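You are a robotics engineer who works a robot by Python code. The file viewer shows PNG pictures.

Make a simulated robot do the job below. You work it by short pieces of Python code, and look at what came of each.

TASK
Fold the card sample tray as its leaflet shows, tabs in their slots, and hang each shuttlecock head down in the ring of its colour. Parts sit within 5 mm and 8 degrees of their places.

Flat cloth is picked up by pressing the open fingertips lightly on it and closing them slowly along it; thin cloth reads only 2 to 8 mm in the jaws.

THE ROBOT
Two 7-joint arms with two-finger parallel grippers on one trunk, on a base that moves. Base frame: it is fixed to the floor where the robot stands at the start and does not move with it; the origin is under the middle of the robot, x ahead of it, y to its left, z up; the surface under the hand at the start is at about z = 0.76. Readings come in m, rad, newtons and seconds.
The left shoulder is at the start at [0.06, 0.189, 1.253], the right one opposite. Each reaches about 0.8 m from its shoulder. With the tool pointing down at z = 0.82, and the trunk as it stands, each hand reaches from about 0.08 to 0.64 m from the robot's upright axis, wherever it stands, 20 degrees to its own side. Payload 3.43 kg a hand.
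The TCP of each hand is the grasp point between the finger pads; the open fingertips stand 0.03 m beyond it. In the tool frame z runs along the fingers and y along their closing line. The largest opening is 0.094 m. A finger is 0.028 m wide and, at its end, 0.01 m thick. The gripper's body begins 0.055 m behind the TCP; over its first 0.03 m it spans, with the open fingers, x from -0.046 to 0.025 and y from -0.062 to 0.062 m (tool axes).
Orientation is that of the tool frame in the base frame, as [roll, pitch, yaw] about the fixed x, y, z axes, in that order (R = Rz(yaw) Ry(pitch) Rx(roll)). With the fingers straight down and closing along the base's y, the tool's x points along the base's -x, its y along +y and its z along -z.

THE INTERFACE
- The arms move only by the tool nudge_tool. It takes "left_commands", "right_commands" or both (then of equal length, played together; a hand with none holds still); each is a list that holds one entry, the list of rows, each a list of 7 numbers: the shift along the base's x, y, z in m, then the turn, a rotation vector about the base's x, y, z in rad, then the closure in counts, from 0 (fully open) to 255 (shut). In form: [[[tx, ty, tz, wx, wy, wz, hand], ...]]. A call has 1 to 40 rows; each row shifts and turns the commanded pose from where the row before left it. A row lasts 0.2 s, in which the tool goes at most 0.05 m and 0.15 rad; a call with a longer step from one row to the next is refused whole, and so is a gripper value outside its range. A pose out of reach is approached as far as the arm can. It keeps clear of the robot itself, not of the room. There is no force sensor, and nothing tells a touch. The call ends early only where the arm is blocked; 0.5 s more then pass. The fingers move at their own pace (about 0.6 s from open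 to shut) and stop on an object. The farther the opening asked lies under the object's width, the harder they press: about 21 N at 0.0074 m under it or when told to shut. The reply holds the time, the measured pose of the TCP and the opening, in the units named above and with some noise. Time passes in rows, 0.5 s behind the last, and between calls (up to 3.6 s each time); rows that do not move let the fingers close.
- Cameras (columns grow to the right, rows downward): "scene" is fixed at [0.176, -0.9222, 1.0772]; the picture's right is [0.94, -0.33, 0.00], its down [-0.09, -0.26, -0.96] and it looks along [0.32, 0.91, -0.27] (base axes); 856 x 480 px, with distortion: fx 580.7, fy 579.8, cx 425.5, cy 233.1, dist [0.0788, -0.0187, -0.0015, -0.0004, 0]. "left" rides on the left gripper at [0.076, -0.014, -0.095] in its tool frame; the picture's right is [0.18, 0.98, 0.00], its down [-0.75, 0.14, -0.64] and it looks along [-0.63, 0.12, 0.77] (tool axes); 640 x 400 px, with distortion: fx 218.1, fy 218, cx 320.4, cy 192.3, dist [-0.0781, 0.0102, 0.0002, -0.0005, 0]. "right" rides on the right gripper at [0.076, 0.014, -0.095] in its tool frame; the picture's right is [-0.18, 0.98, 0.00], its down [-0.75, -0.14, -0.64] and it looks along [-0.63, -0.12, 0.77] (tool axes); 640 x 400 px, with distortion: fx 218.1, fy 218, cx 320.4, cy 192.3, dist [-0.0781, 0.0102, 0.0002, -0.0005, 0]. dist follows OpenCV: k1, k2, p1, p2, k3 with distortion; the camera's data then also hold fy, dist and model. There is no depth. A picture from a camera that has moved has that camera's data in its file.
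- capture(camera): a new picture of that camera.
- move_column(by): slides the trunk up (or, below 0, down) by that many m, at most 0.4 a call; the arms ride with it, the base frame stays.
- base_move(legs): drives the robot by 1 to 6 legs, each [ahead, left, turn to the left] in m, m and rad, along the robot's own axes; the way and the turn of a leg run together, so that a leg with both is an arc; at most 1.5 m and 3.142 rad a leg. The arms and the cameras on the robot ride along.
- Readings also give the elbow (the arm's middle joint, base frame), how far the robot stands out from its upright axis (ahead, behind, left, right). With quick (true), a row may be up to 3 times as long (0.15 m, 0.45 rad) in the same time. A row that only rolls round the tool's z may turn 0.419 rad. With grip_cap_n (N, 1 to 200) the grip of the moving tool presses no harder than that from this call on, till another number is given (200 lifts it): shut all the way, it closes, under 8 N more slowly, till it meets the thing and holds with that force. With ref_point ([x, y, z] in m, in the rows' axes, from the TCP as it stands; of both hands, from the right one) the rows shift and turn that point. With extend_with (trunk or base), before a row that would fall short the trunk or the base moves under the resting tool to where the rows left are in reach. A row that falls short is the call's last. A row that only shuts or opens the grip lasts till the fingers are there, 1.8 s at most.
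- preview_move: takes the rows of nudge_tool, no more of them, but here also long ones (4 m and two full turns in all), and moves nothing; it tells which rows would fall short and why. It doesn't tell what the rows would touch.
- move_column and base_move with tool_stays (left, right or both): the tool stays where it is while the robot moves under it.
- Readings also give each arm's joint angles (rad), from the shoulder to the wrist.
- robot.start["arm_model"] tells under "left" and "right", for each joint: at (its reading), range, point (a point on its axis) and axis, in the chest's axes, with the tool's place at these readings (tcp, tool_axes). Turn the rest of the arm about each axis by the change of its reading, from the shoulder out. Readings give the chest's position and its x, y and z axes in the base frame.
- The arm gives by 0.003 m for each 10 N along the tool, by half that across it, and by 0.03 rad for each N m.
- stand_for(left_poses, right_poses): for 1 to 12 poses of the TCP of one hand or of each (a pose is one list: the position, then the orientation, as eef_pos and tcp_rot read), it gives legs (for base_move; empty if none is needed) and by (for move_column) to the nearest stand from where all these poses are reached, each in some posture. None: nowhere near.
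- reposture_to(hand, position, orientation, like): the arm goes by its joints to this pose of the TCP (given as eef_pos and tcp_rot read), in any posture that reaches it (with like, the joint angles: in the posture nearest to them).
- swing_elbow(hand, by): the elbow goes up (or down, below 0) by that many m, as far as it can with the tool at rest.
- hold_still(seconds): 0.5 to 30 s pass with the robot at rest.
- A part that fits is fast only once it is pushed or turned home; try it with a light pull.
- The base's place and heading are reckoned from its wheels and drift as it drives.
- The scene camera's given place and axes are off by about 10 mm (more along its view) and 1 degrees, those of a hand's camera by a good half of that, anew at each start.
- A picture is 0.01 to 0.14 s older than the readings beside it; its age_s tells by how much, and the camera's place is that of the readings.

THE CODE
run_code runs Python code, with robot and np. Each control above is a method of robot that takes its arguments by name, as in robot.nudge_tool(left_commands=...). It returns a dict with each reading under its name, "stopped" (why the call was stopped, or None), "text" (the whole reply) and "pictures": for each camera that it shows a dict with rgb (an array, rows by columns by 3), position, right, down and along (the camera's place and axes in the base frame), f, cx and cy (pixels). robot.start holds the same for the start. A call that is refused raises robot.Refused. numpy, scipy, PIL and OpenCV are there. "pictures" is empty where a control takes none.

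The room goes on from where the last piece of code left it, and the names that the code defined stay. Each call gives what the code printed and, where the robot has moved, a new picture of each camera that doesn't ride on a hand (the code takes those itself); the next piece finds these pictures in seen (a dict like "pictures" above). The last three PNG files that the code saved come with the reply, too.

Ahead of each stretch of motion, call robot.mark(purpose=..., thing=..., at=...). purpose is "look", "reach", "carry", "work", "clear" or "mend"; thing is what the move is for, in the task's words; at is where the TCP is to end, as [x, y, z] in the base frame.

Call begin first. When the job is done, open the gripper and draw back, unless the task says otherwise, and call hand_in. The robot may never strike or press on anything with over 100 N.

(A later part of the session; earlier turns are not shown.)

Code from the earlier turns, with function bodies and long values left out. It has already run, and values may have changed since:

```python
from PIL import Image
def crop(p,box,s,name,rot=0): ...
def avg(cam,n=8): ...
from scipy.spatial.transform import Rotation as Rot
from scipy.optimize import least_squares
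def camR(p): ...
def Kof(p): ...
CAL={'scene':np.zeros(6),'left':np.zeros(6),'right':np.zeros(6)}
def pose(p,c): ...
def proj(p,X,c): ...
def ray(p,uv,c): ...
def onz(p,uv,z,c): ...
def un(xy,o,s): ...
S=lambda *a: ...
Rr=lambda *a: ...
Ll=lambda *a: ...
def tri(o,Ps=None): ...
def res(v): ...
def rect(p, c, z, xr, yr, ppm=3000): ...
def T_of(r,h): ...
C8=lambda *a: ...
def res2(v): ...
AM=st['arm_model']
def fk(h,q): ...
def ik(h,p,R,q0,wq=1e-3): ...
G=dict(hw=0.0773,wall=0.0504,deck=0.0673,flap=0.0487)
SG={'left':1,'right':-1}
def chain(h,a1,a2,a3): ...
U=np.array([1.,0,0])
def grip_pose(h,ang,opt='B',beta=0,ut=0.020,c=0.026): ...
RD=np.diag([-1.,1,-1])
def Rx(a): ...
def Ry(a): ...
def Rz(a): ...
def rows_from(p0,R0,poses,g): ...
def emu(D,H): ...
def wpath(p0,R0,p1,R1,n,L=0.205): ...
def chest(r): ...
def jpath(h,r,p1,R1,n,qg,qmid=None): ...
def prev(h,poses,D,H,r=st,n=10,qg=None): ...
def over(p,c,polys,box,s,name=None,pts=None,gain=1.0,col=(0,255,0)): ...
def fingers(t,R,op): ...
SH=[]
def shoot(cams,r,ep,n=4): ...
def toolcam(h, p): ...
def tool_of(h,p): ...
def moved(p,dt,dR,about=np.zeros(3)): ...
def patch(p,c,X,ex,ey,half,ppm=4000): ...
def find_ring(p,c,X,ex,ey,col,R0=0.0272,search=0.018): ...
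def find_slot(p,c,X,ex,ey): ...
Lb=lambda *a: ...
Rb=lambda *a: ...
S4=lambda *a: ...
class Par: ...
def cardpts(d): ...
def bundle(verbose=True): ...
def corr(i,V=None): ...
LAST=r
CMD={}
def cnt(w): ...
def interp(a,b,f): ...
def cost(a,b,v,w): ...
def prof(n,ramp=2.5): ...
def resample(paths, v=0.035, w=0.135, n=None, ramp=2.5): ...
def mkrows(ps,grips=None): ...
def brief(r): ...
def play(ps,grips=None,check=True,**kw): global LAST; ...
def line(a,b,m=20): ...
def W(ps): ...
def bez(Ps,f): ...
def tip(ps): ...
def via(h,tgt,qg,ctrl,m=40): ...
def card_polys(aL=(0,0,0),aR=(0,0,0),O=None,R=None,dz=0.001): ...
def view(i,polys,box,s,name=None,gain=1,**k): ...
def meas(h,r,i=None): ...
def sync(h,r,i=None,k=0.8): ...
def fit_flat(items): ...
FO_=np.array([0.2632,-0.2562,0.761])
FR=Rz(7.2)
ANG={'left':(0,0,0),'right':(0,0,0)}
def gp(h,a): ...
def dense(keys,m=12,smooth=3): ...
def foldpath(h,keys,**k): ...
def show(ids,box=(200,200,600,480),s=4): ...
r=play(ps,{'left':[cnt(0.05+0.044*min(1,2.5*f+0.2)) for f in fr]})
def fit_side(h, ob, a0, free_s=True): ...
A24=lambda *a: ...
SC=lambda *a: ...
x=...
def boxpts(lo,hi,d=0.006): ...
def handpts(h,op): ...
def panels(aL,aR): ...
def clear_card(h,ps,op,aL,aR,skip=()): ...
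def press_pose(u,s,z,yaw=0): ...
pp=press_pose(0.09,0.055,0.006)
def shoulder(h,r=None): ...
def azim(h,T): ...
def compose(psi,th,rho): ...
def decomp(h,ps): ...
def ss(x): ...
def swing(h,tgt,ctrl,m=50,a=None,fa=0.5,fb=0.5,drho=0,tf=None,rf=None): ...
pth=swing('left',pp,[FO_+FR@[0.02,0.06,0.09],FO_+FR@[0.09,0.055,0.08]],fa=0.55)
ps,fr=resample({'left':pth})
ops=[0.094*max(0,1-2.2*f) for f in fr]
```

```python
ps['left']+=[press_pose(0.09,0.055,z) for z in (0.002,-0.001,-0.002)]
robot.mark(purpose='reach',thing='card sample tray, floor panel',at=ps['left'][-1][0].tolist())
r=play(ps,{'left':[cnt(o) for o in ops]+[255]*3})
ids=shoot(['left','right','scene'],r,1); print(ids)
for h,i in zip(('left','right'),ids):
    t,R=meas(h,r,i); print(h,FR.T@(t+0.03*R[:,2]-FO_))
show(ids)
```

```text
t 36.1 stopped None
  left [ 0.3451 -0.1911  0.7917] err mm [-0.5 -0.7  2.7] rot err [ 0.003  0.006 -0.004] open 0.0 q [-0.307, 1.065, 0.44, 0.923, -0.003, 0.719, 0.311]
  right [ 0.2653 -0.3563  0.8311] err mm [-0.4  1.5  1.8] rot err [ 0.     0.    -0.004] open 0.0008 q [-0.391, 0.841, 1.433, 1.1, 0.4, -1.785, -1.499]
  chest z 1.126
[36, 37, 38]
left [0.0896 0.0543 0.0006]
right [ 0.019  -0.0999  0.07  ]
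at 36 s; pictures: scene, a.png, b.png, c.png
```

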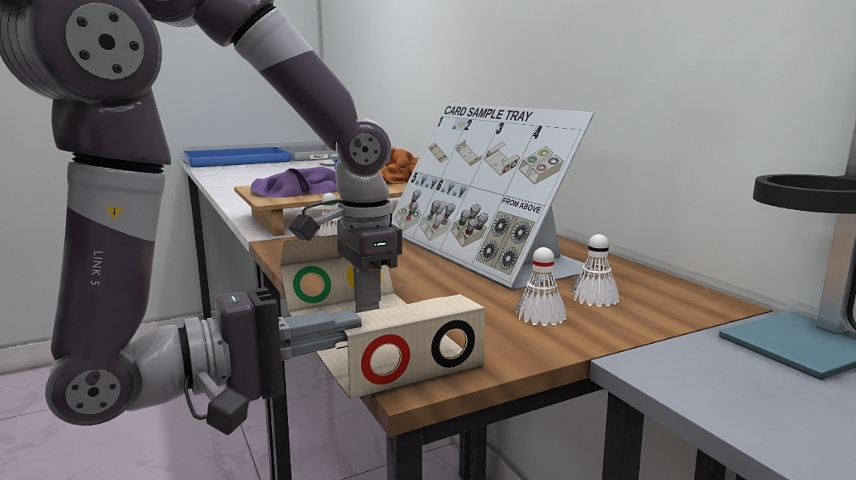

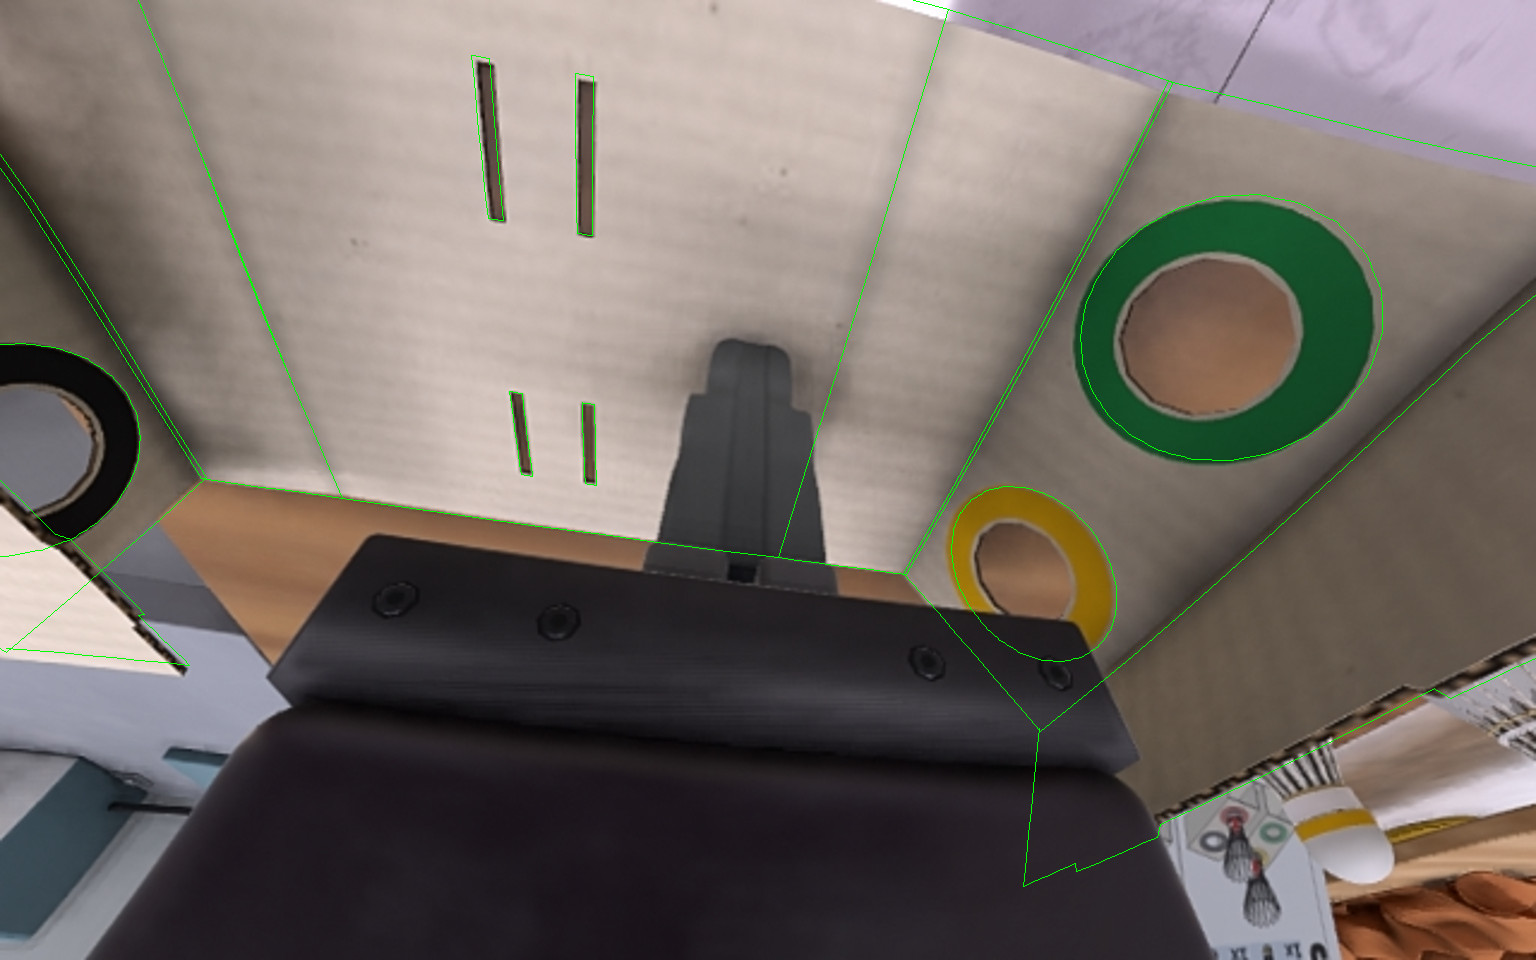

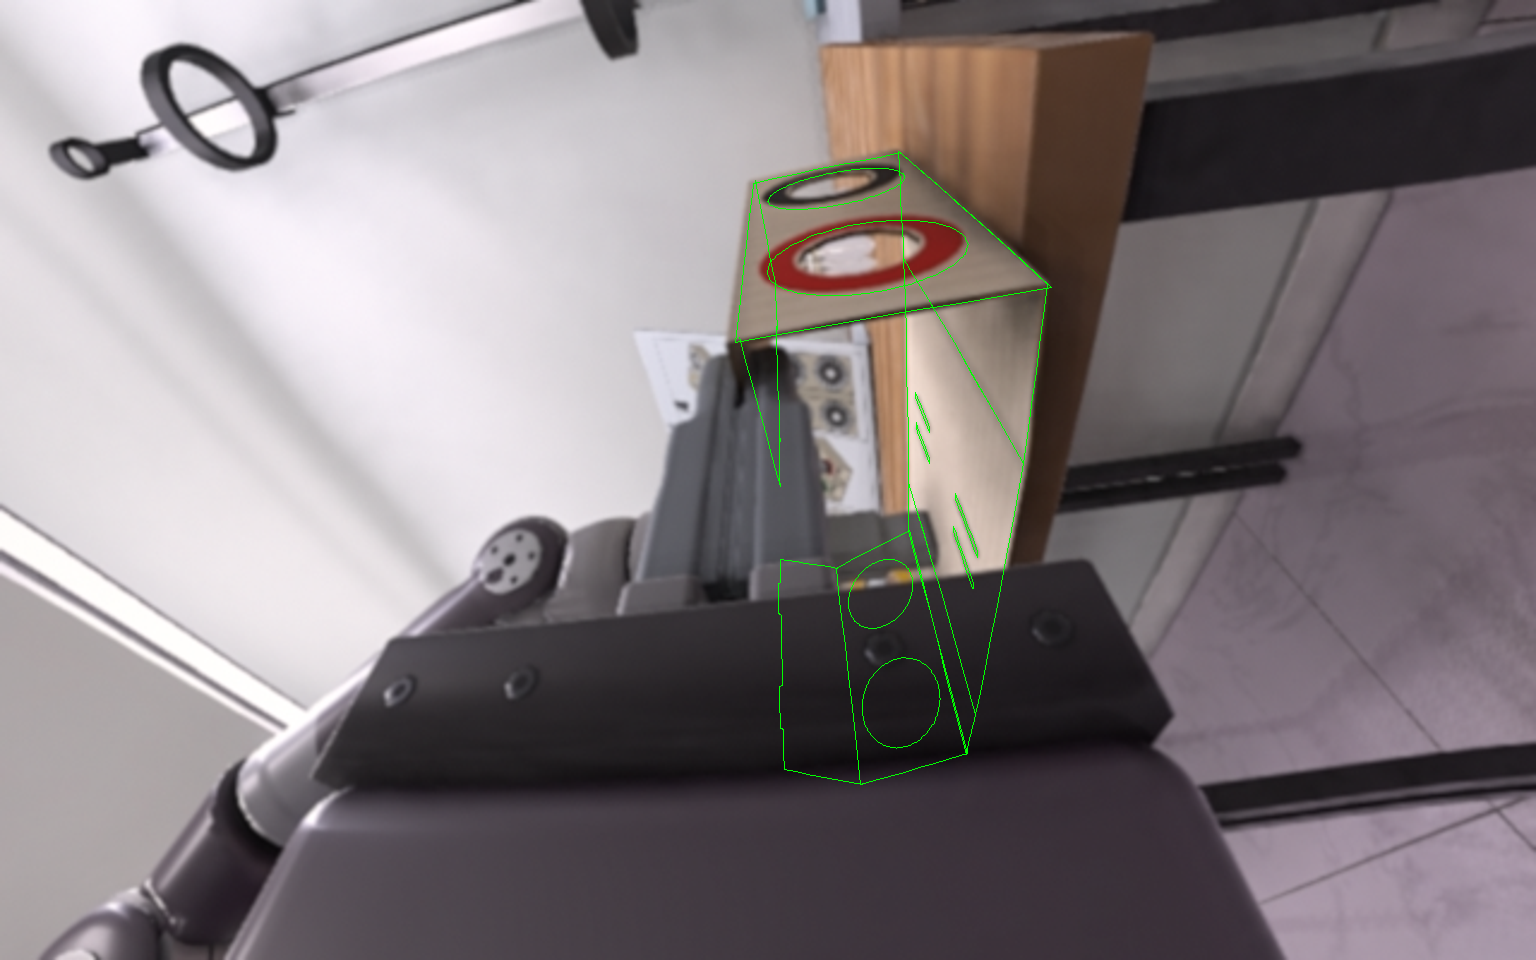

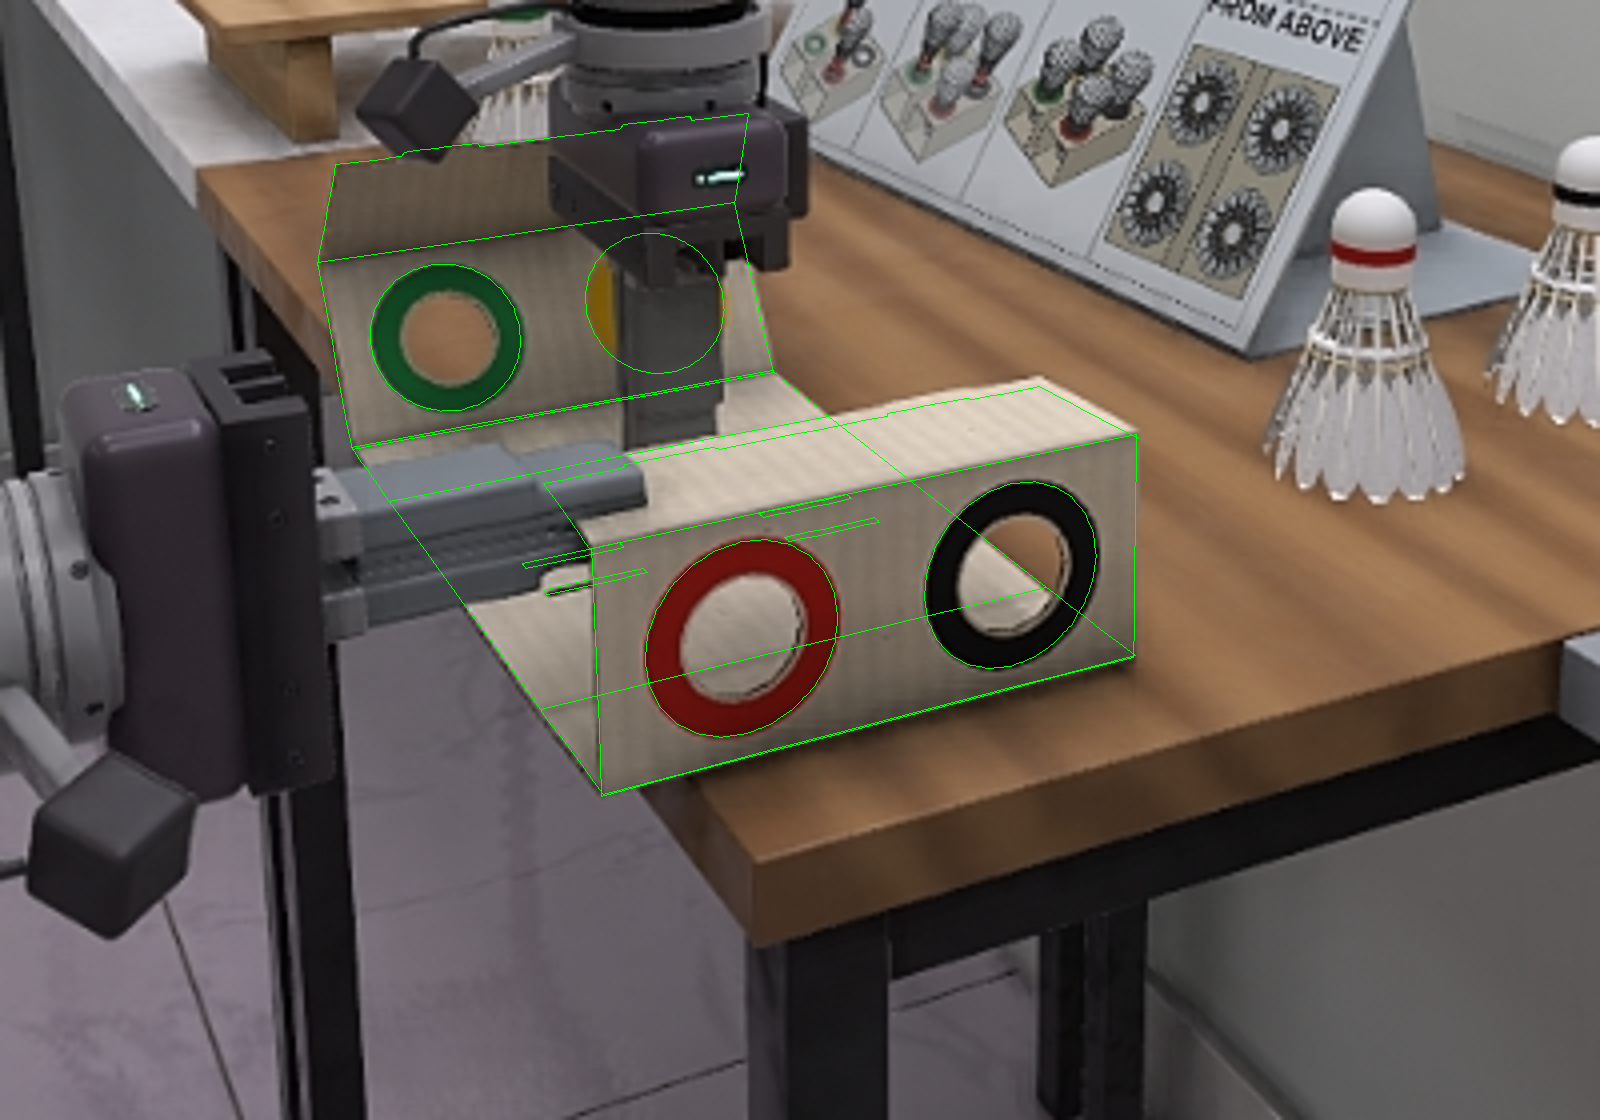

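```python
def ang_of(h,s,z,al):
    f=lambda a:np.r_[((lambda c:c[2]+0.0505*c[3])(chain(h,*a))[1:]-[s,z])*1e3,sum(a)-al]
    return tuple(least_squares(f,[90,88,90]).x)
sync('right',r,37,0.5)
hov=ang_of('right',-0.0103,0.0065,269); print(hov)
keys=[(30,90,90),(60,85,88),(90,68,86),(108,55,85),(123,44,85)]
pa=foldpath('right',keys); ps1,_=resample({'right':pa},v=0.018,w=0.12,ramp=2)
A=dense([keys[-1],(106,63,90),hov]); ps2,_=resample({'right':[gp('right',a) for a in A]},v=0.012,w=0.1,ramp=2)
print([round((lambda c:c[2]+0.0505*c[3])(chain('right',*a))[2],4) for a in A[::3]])
ps={'right':ps1['right']+ps2['right']}; print(len(ps1['right']),len(ps2['right']))
robot.mark(purpose='work',thing='card sample tray, right wall and tabs',at=ps['right'][-1][0].tolist())
r=play(ps); ANG['right']=hov
ids=shoot(['left','right','scene'],r,1); print(ids)
for h,i in zip(('left','right'),ids):
    t,R=meas(h,r,i); print(h,FR.T@(t+0.03*R[:,2]-FO_))
show(ids)
```

```text
(np.float64(88.71754824442687), np.float64(85.3610568843122), np.float64(94.92139487126093))
[np.float64(0.0092), np.float64(0.0101), np.float64(0.0107), np.float64(0.0112), np.float64(0.0113), np.float64(0.0105), np.float64(0.0094), np.float64(0.008), np.float64(0.0065)]
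13 5
t 40.1 stopped None
  left [ 0.3466 -0.1912  0.7922] err mm [ 1.  -0.8  3.2] rot err [ 0.002  0.    -0.004] open 0.0 q [-0.309, 1.065, 0.438, 0.922, -0.003, 0.716, 0.312]
  right [ 0.2558 -0.268   0.7918] err mm [ 1.5  0.1 -0.9] rot err [ 0.    -0.001  0.001] open 0.0008 q [-0.735, 1.147, 1.107, 1.049, 0.737, -1.693, -3.016]
  chest z 1.1259
[39, 40, 41]
left [0.0914 0.0541 0.0014]
right [ 0.0217 -0.0111  0.0309]
at 40 s; pictures: scene, a.png, b.png, c.png
```

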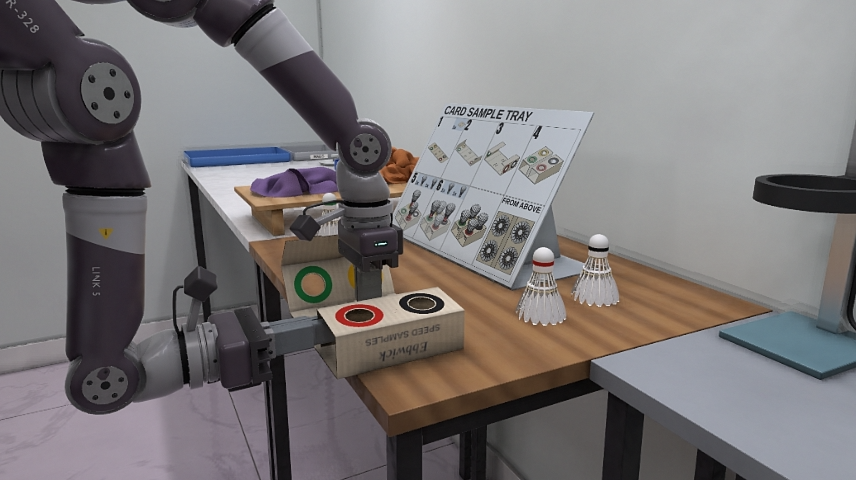

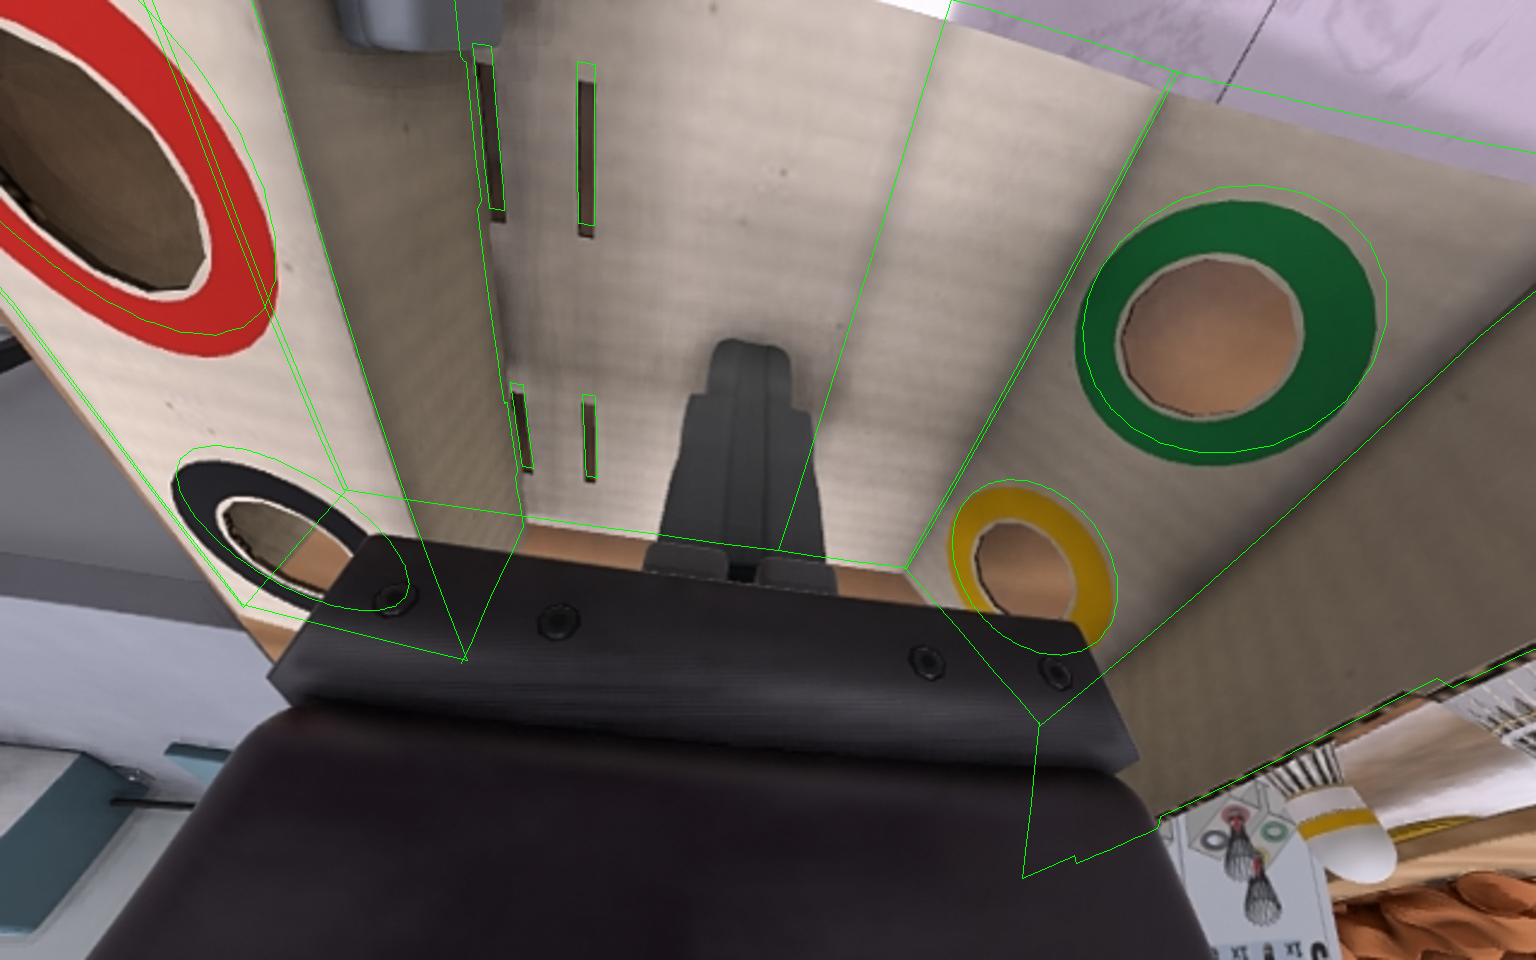

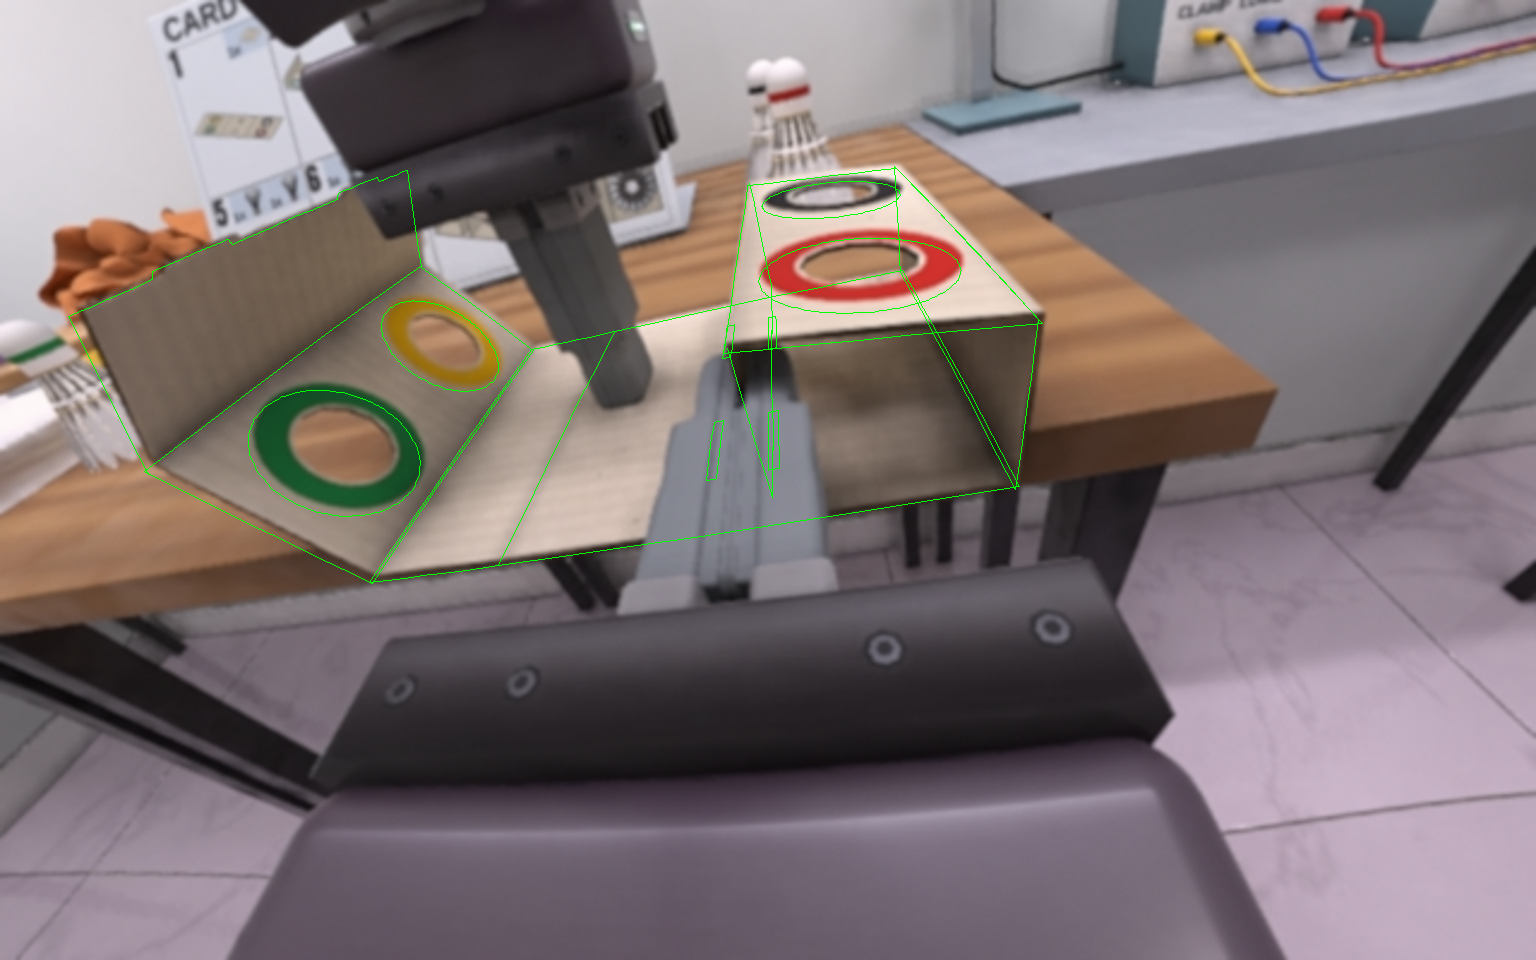

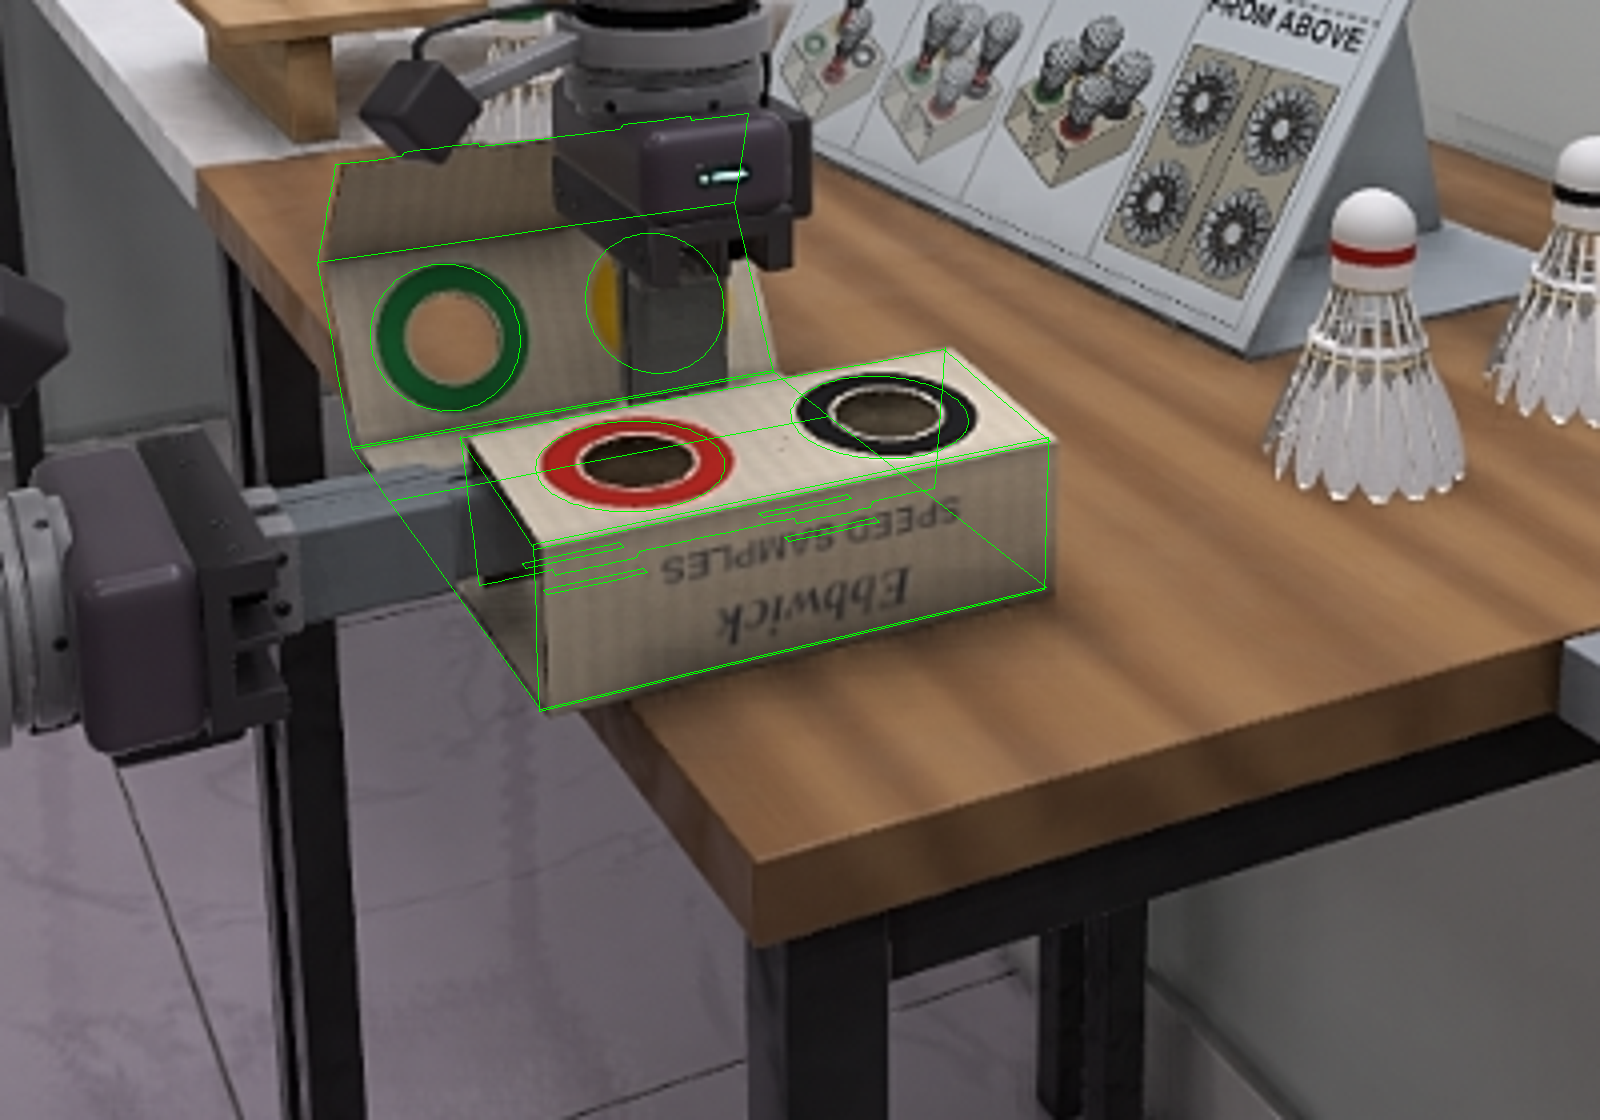

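```python
def slots_fit(i,sy=0.0103):
    p=corr(i); c=CAL[SH[i]['cam']]; o=[]
    for u in (0.04,0.12):
        X=find_slot(p,c,FO_+FR@[u,sy,0.001],FR[:,0],FR[:,1])[1]; o.append(FR.T@(X-FO_)-[u,sy,0.001])
    return np.array(o)
print(slots_fit(39))
FO_=FO_+FR@[0.0025,-0.0002,0]
pl=card_polys(ANG['left'],ANG['right'],dz=0.001)
view(39,[],(160,0,270,230),6,'a.png',gain=1.4); 
view(39,card_polys(ANG['left'],ANG['right'],dz=-0.001)[7:]+pl[:5],(160,0,270,230),6,'b.png',gain=1.4)
Image.fromarray(np.hstack([np.array(Image.open(n)) for n in ('a.png','b.png')])).save('a.png')
view(41,[],(290,290,370,380),12,'b.png',gain=1.8);
```

```text
[[ 0.0034 -0.0002  0.    ]
 [ 0.0001 -0.0009  0.    ]]
at 40 s; pictures: a.png, b.png
```

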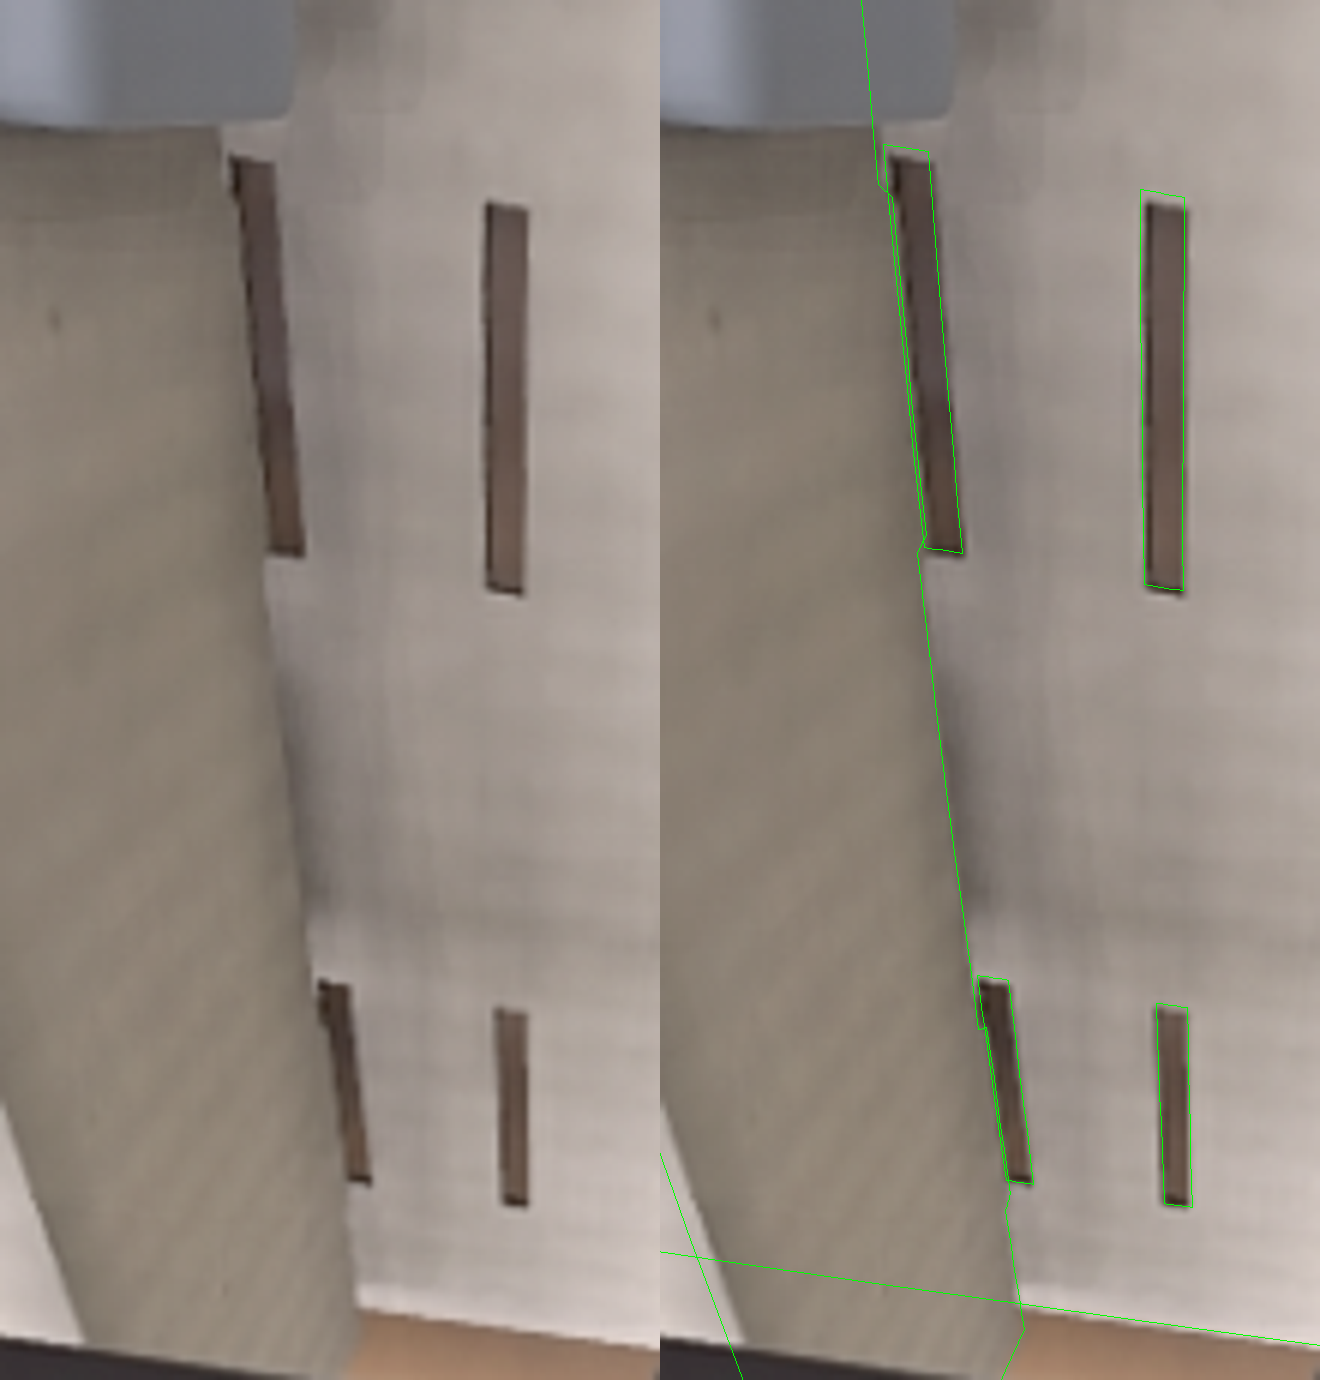

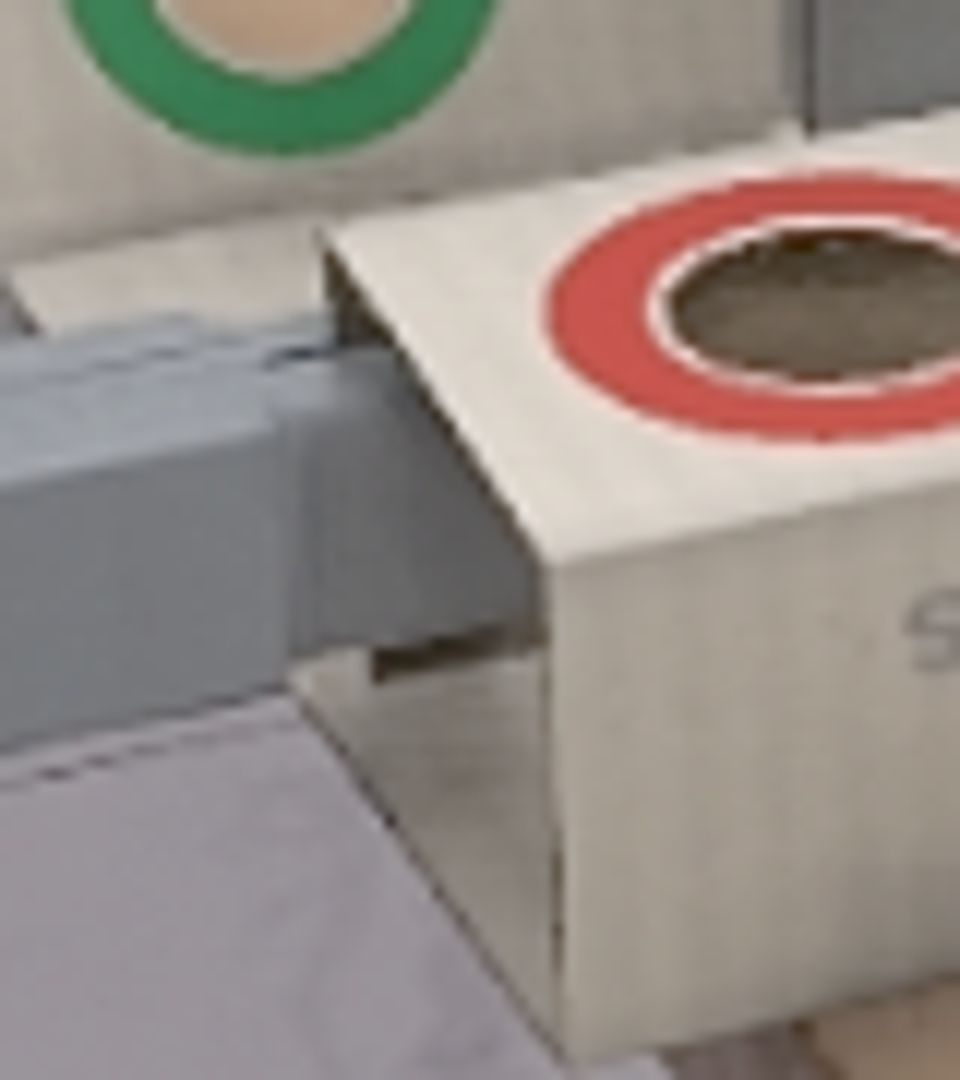

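```python
t,R=CMD['right']
ps={'right':[(t+FR@[0,0.0003*f,-0.008*f],R) for f in (0.3,0.6,0.85,1.0)]}
robot.mark(purpose='work',thing='card sample tray, right tabs into their slots',at=ps['right'][-1][0].tolist())
r=play(ps); ANG['right']=ang_of('right',-0.0103,-0.0005,269)
ids=shoot(['left','right','scene'],r,1); print(ids)
for h,i in zip(('left','right'),ids):
    t,R=meas(h,r,i); print(h,FR.T@(t+0.03*R[:,2]-FO_))
def side(ims,name): 
    H=max(i.height for i in ims); o=Image.new('RGB',(sum(i.width for i in ims),H)); x=0
    for i in ims: o.paste(i,(x,0)); x+=i.width
    o.save(name)
side([view(ids[0],[],(160,0,270,230),6,gain=1.4),view(ids[0],card_polys(ANG['left'],ANG['right'],dz=-0.001)[9:]+card_polys()[:5],(160,0,270,230),6,gain=1.4)],'a.png')
view(ids[2],[],(290,290,370,380),12,'b.png',gain=1.8);
```

```text
t 41.4 stopped None
  left [ 0.3464 -0.1912  0.7922] err mm [ 0.8 -0.8  3.2] rot err [ 0.002  0.    -0.004] open 0.0 q [-0.309, 1.058, 0.44, 0.925, -0.003, 0.717, 0.312]
  right [ 0.256  -0.268   0.7843] err mm [ 1.7 -0.2 -0.4] rot err [-0.004 -0.002 -0.001] open 0.0008 q [-0.737, 1.189, 1.054, 1.073, 0.742, -1.702, -3.011]
  chest z 1.1241
[42, 43, 44]
left [0.0888 0.0543 0.0014]
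right [ 0.0193 -0.0114  0.0237]
at 41 s; pictures: scene, a.png, b.png
```

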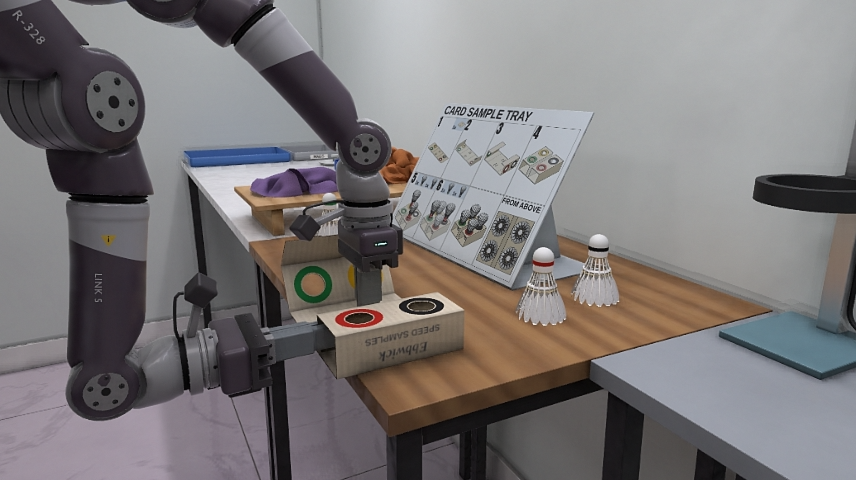

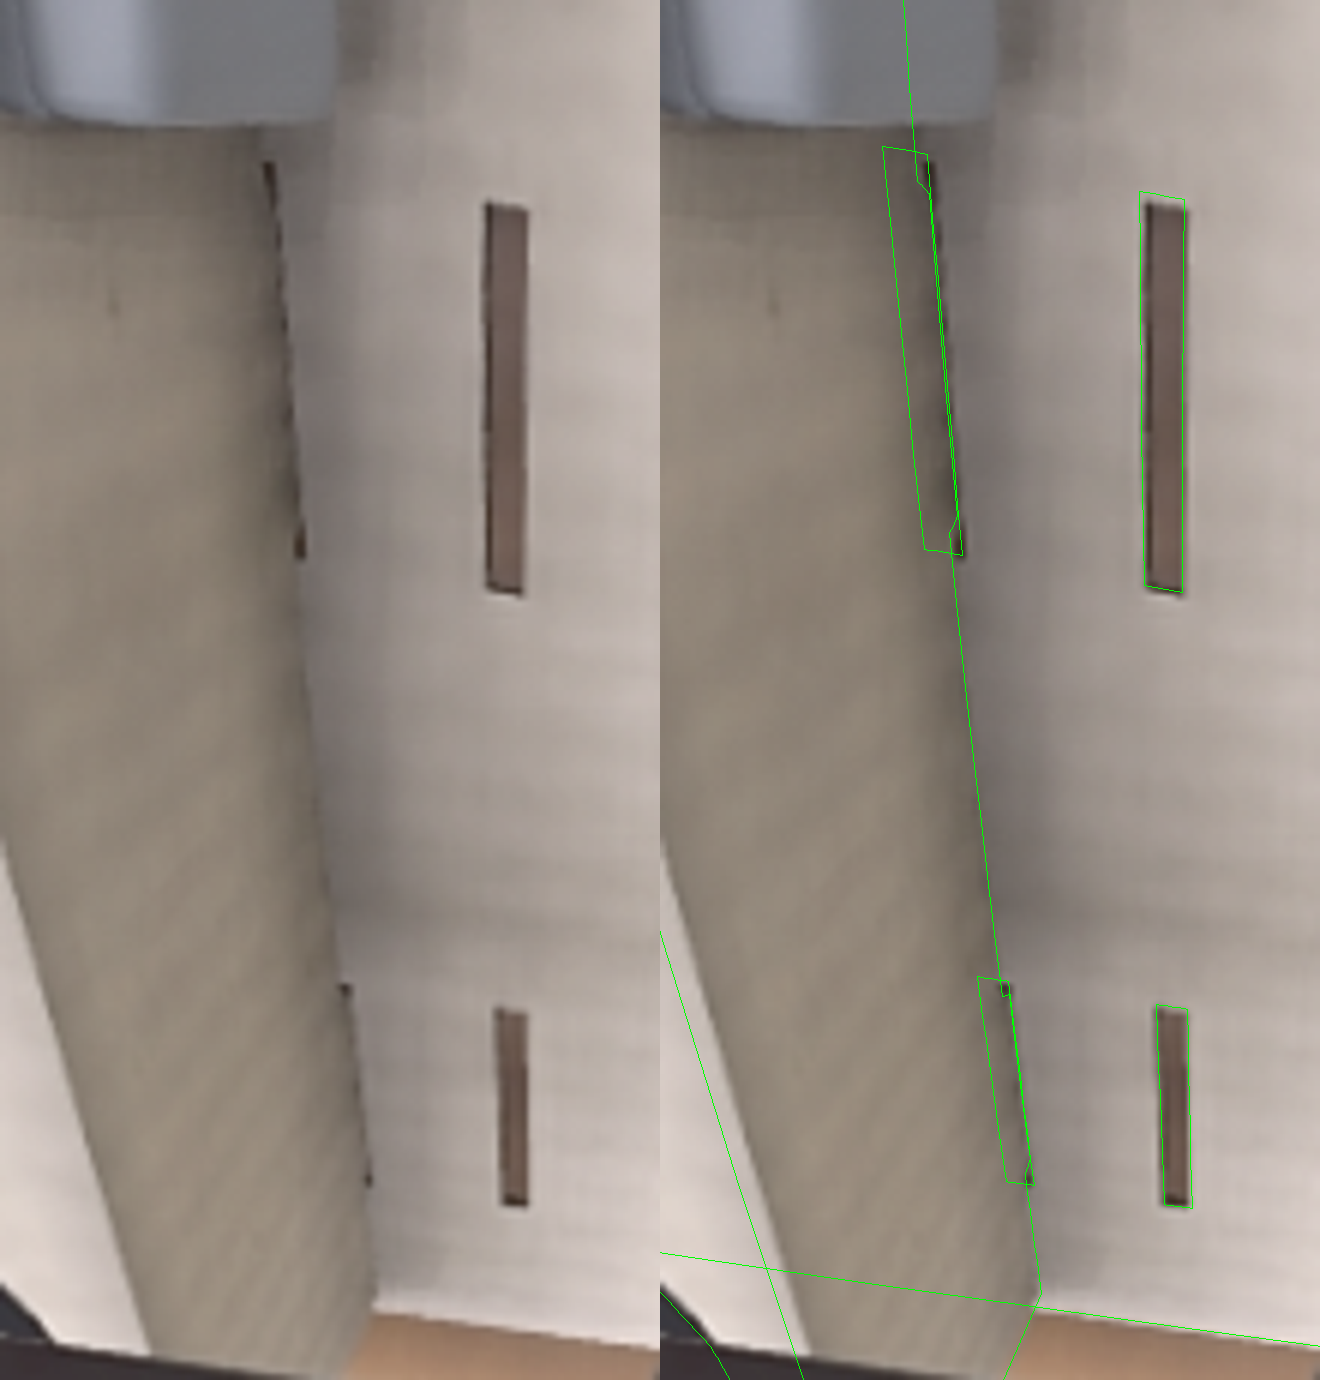

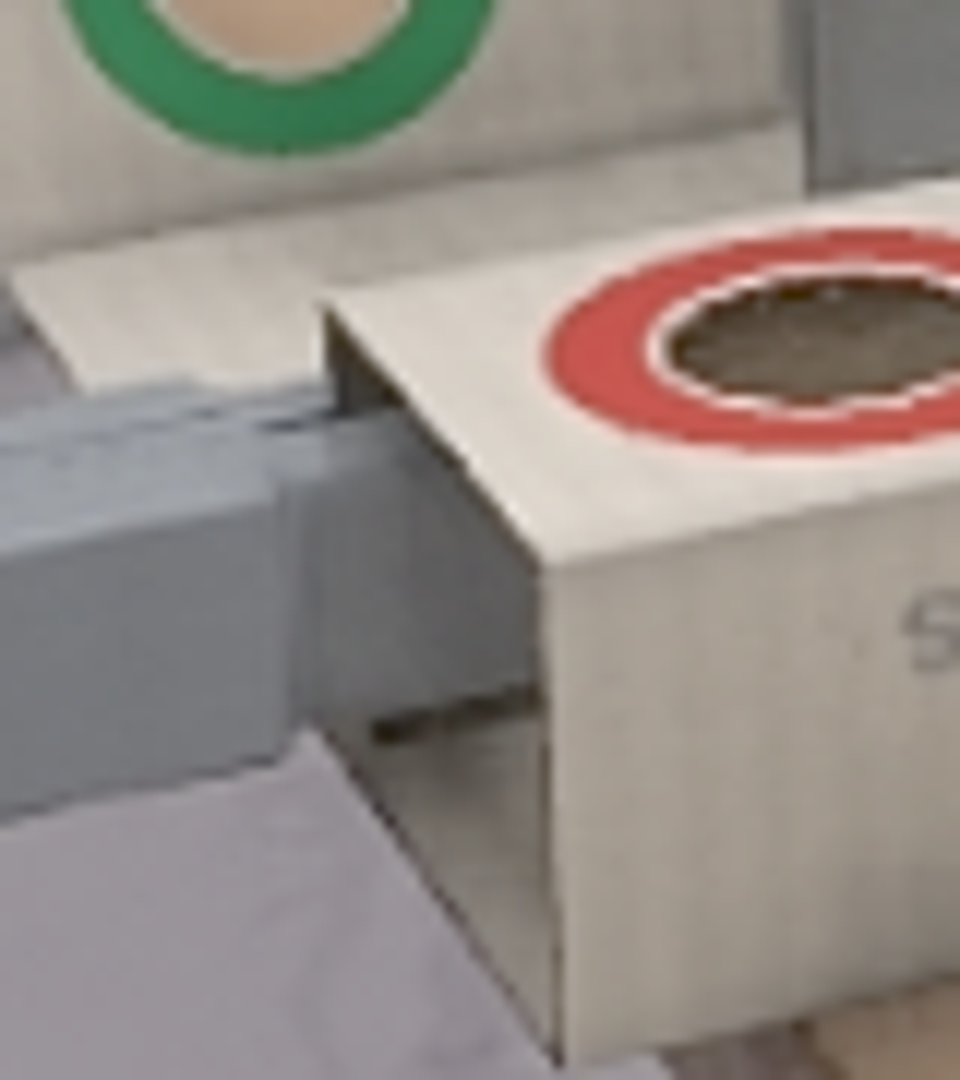

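```python
t,R=CMD['right']; seatR=(t+[0,0,0.0008],R)
ps={'right':[(t+[0,0,z],R) for z in (-0.001,-0.0017,-0.0017)]}
r=play(ps); print(FR.T@(tip(T_of(r,'right'))-FO_))
pa=avg('left',3)
ps={'right':[(t+[0,0,z],R) for z in (0.0008,0.003,0.0045)]}
r=play(ps)
ids=shoot(['left','right','scene'],r,1); print(ids)
for h,i in zip(('left','right'),ids):
    t,R=meas(h,r,i); print(h,FR.T@(t+0.03*R[:,2]-FO_))
side([over(pa,CAL['left'],[],(160,0,270,230),6,gain=1.4),view(ids[0],[],(160,0,270,230),6,gain=1.4)],'a.png')
side([view(44,[],(290,290,370,390),9,gain=1.8),view(ids[2],[],(290,290,370,390),9,gain=1.8)],'b.png')
```

```text
t 42.0 stopped None
  left [ 0.3463 -0.1912  0.7925] err mm [ 0.7 -0.8  3.5] rot err [ 0.002 -0.001 -0.004] open 0.0 q [-0.309, 1.059, 0.44, 0.925, -0.005, 0.717, 0.312]
  right [ 0.2559 -0.268   0.7841] err mm [ 1.6 -0.2  1.1] rot err [-0.003 -0.006 -0.002] open 0.0008 q [-0.737, 1.196, 1.051, 1.068, 0.742, -1.705, -3.011]
  chest z 1.1237
[ 0.0188 -0.0107  0.0233]
t 43.0 stopped None
  left [ 0.3462 -0.1911  0.7922] err mm [ 0.6 -0.7  3.2] rot err [ 0.003  0.002 -0.005] open 0.0 q [-0.309, 1.058, 0.44, 0.927, -0.003, 0.719, 0.311]
  right [ 0.2559 -0.2678  0.7882] err mm [ 1.6  0.  -1. ] rot err [-0.001 -0.001 -0.002] open 0.0008 q [-0.738, 1.171, 1.059, 1.086, 0.744, -1.703, -3.004]
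  chest z 1.1238
[45, 46, 47]
left [0.0886 0.0545 0.0014]
right [ 0.0189 -0.0108  0.0278]
at 43 s; pictures: scene, a.png, b.png
```

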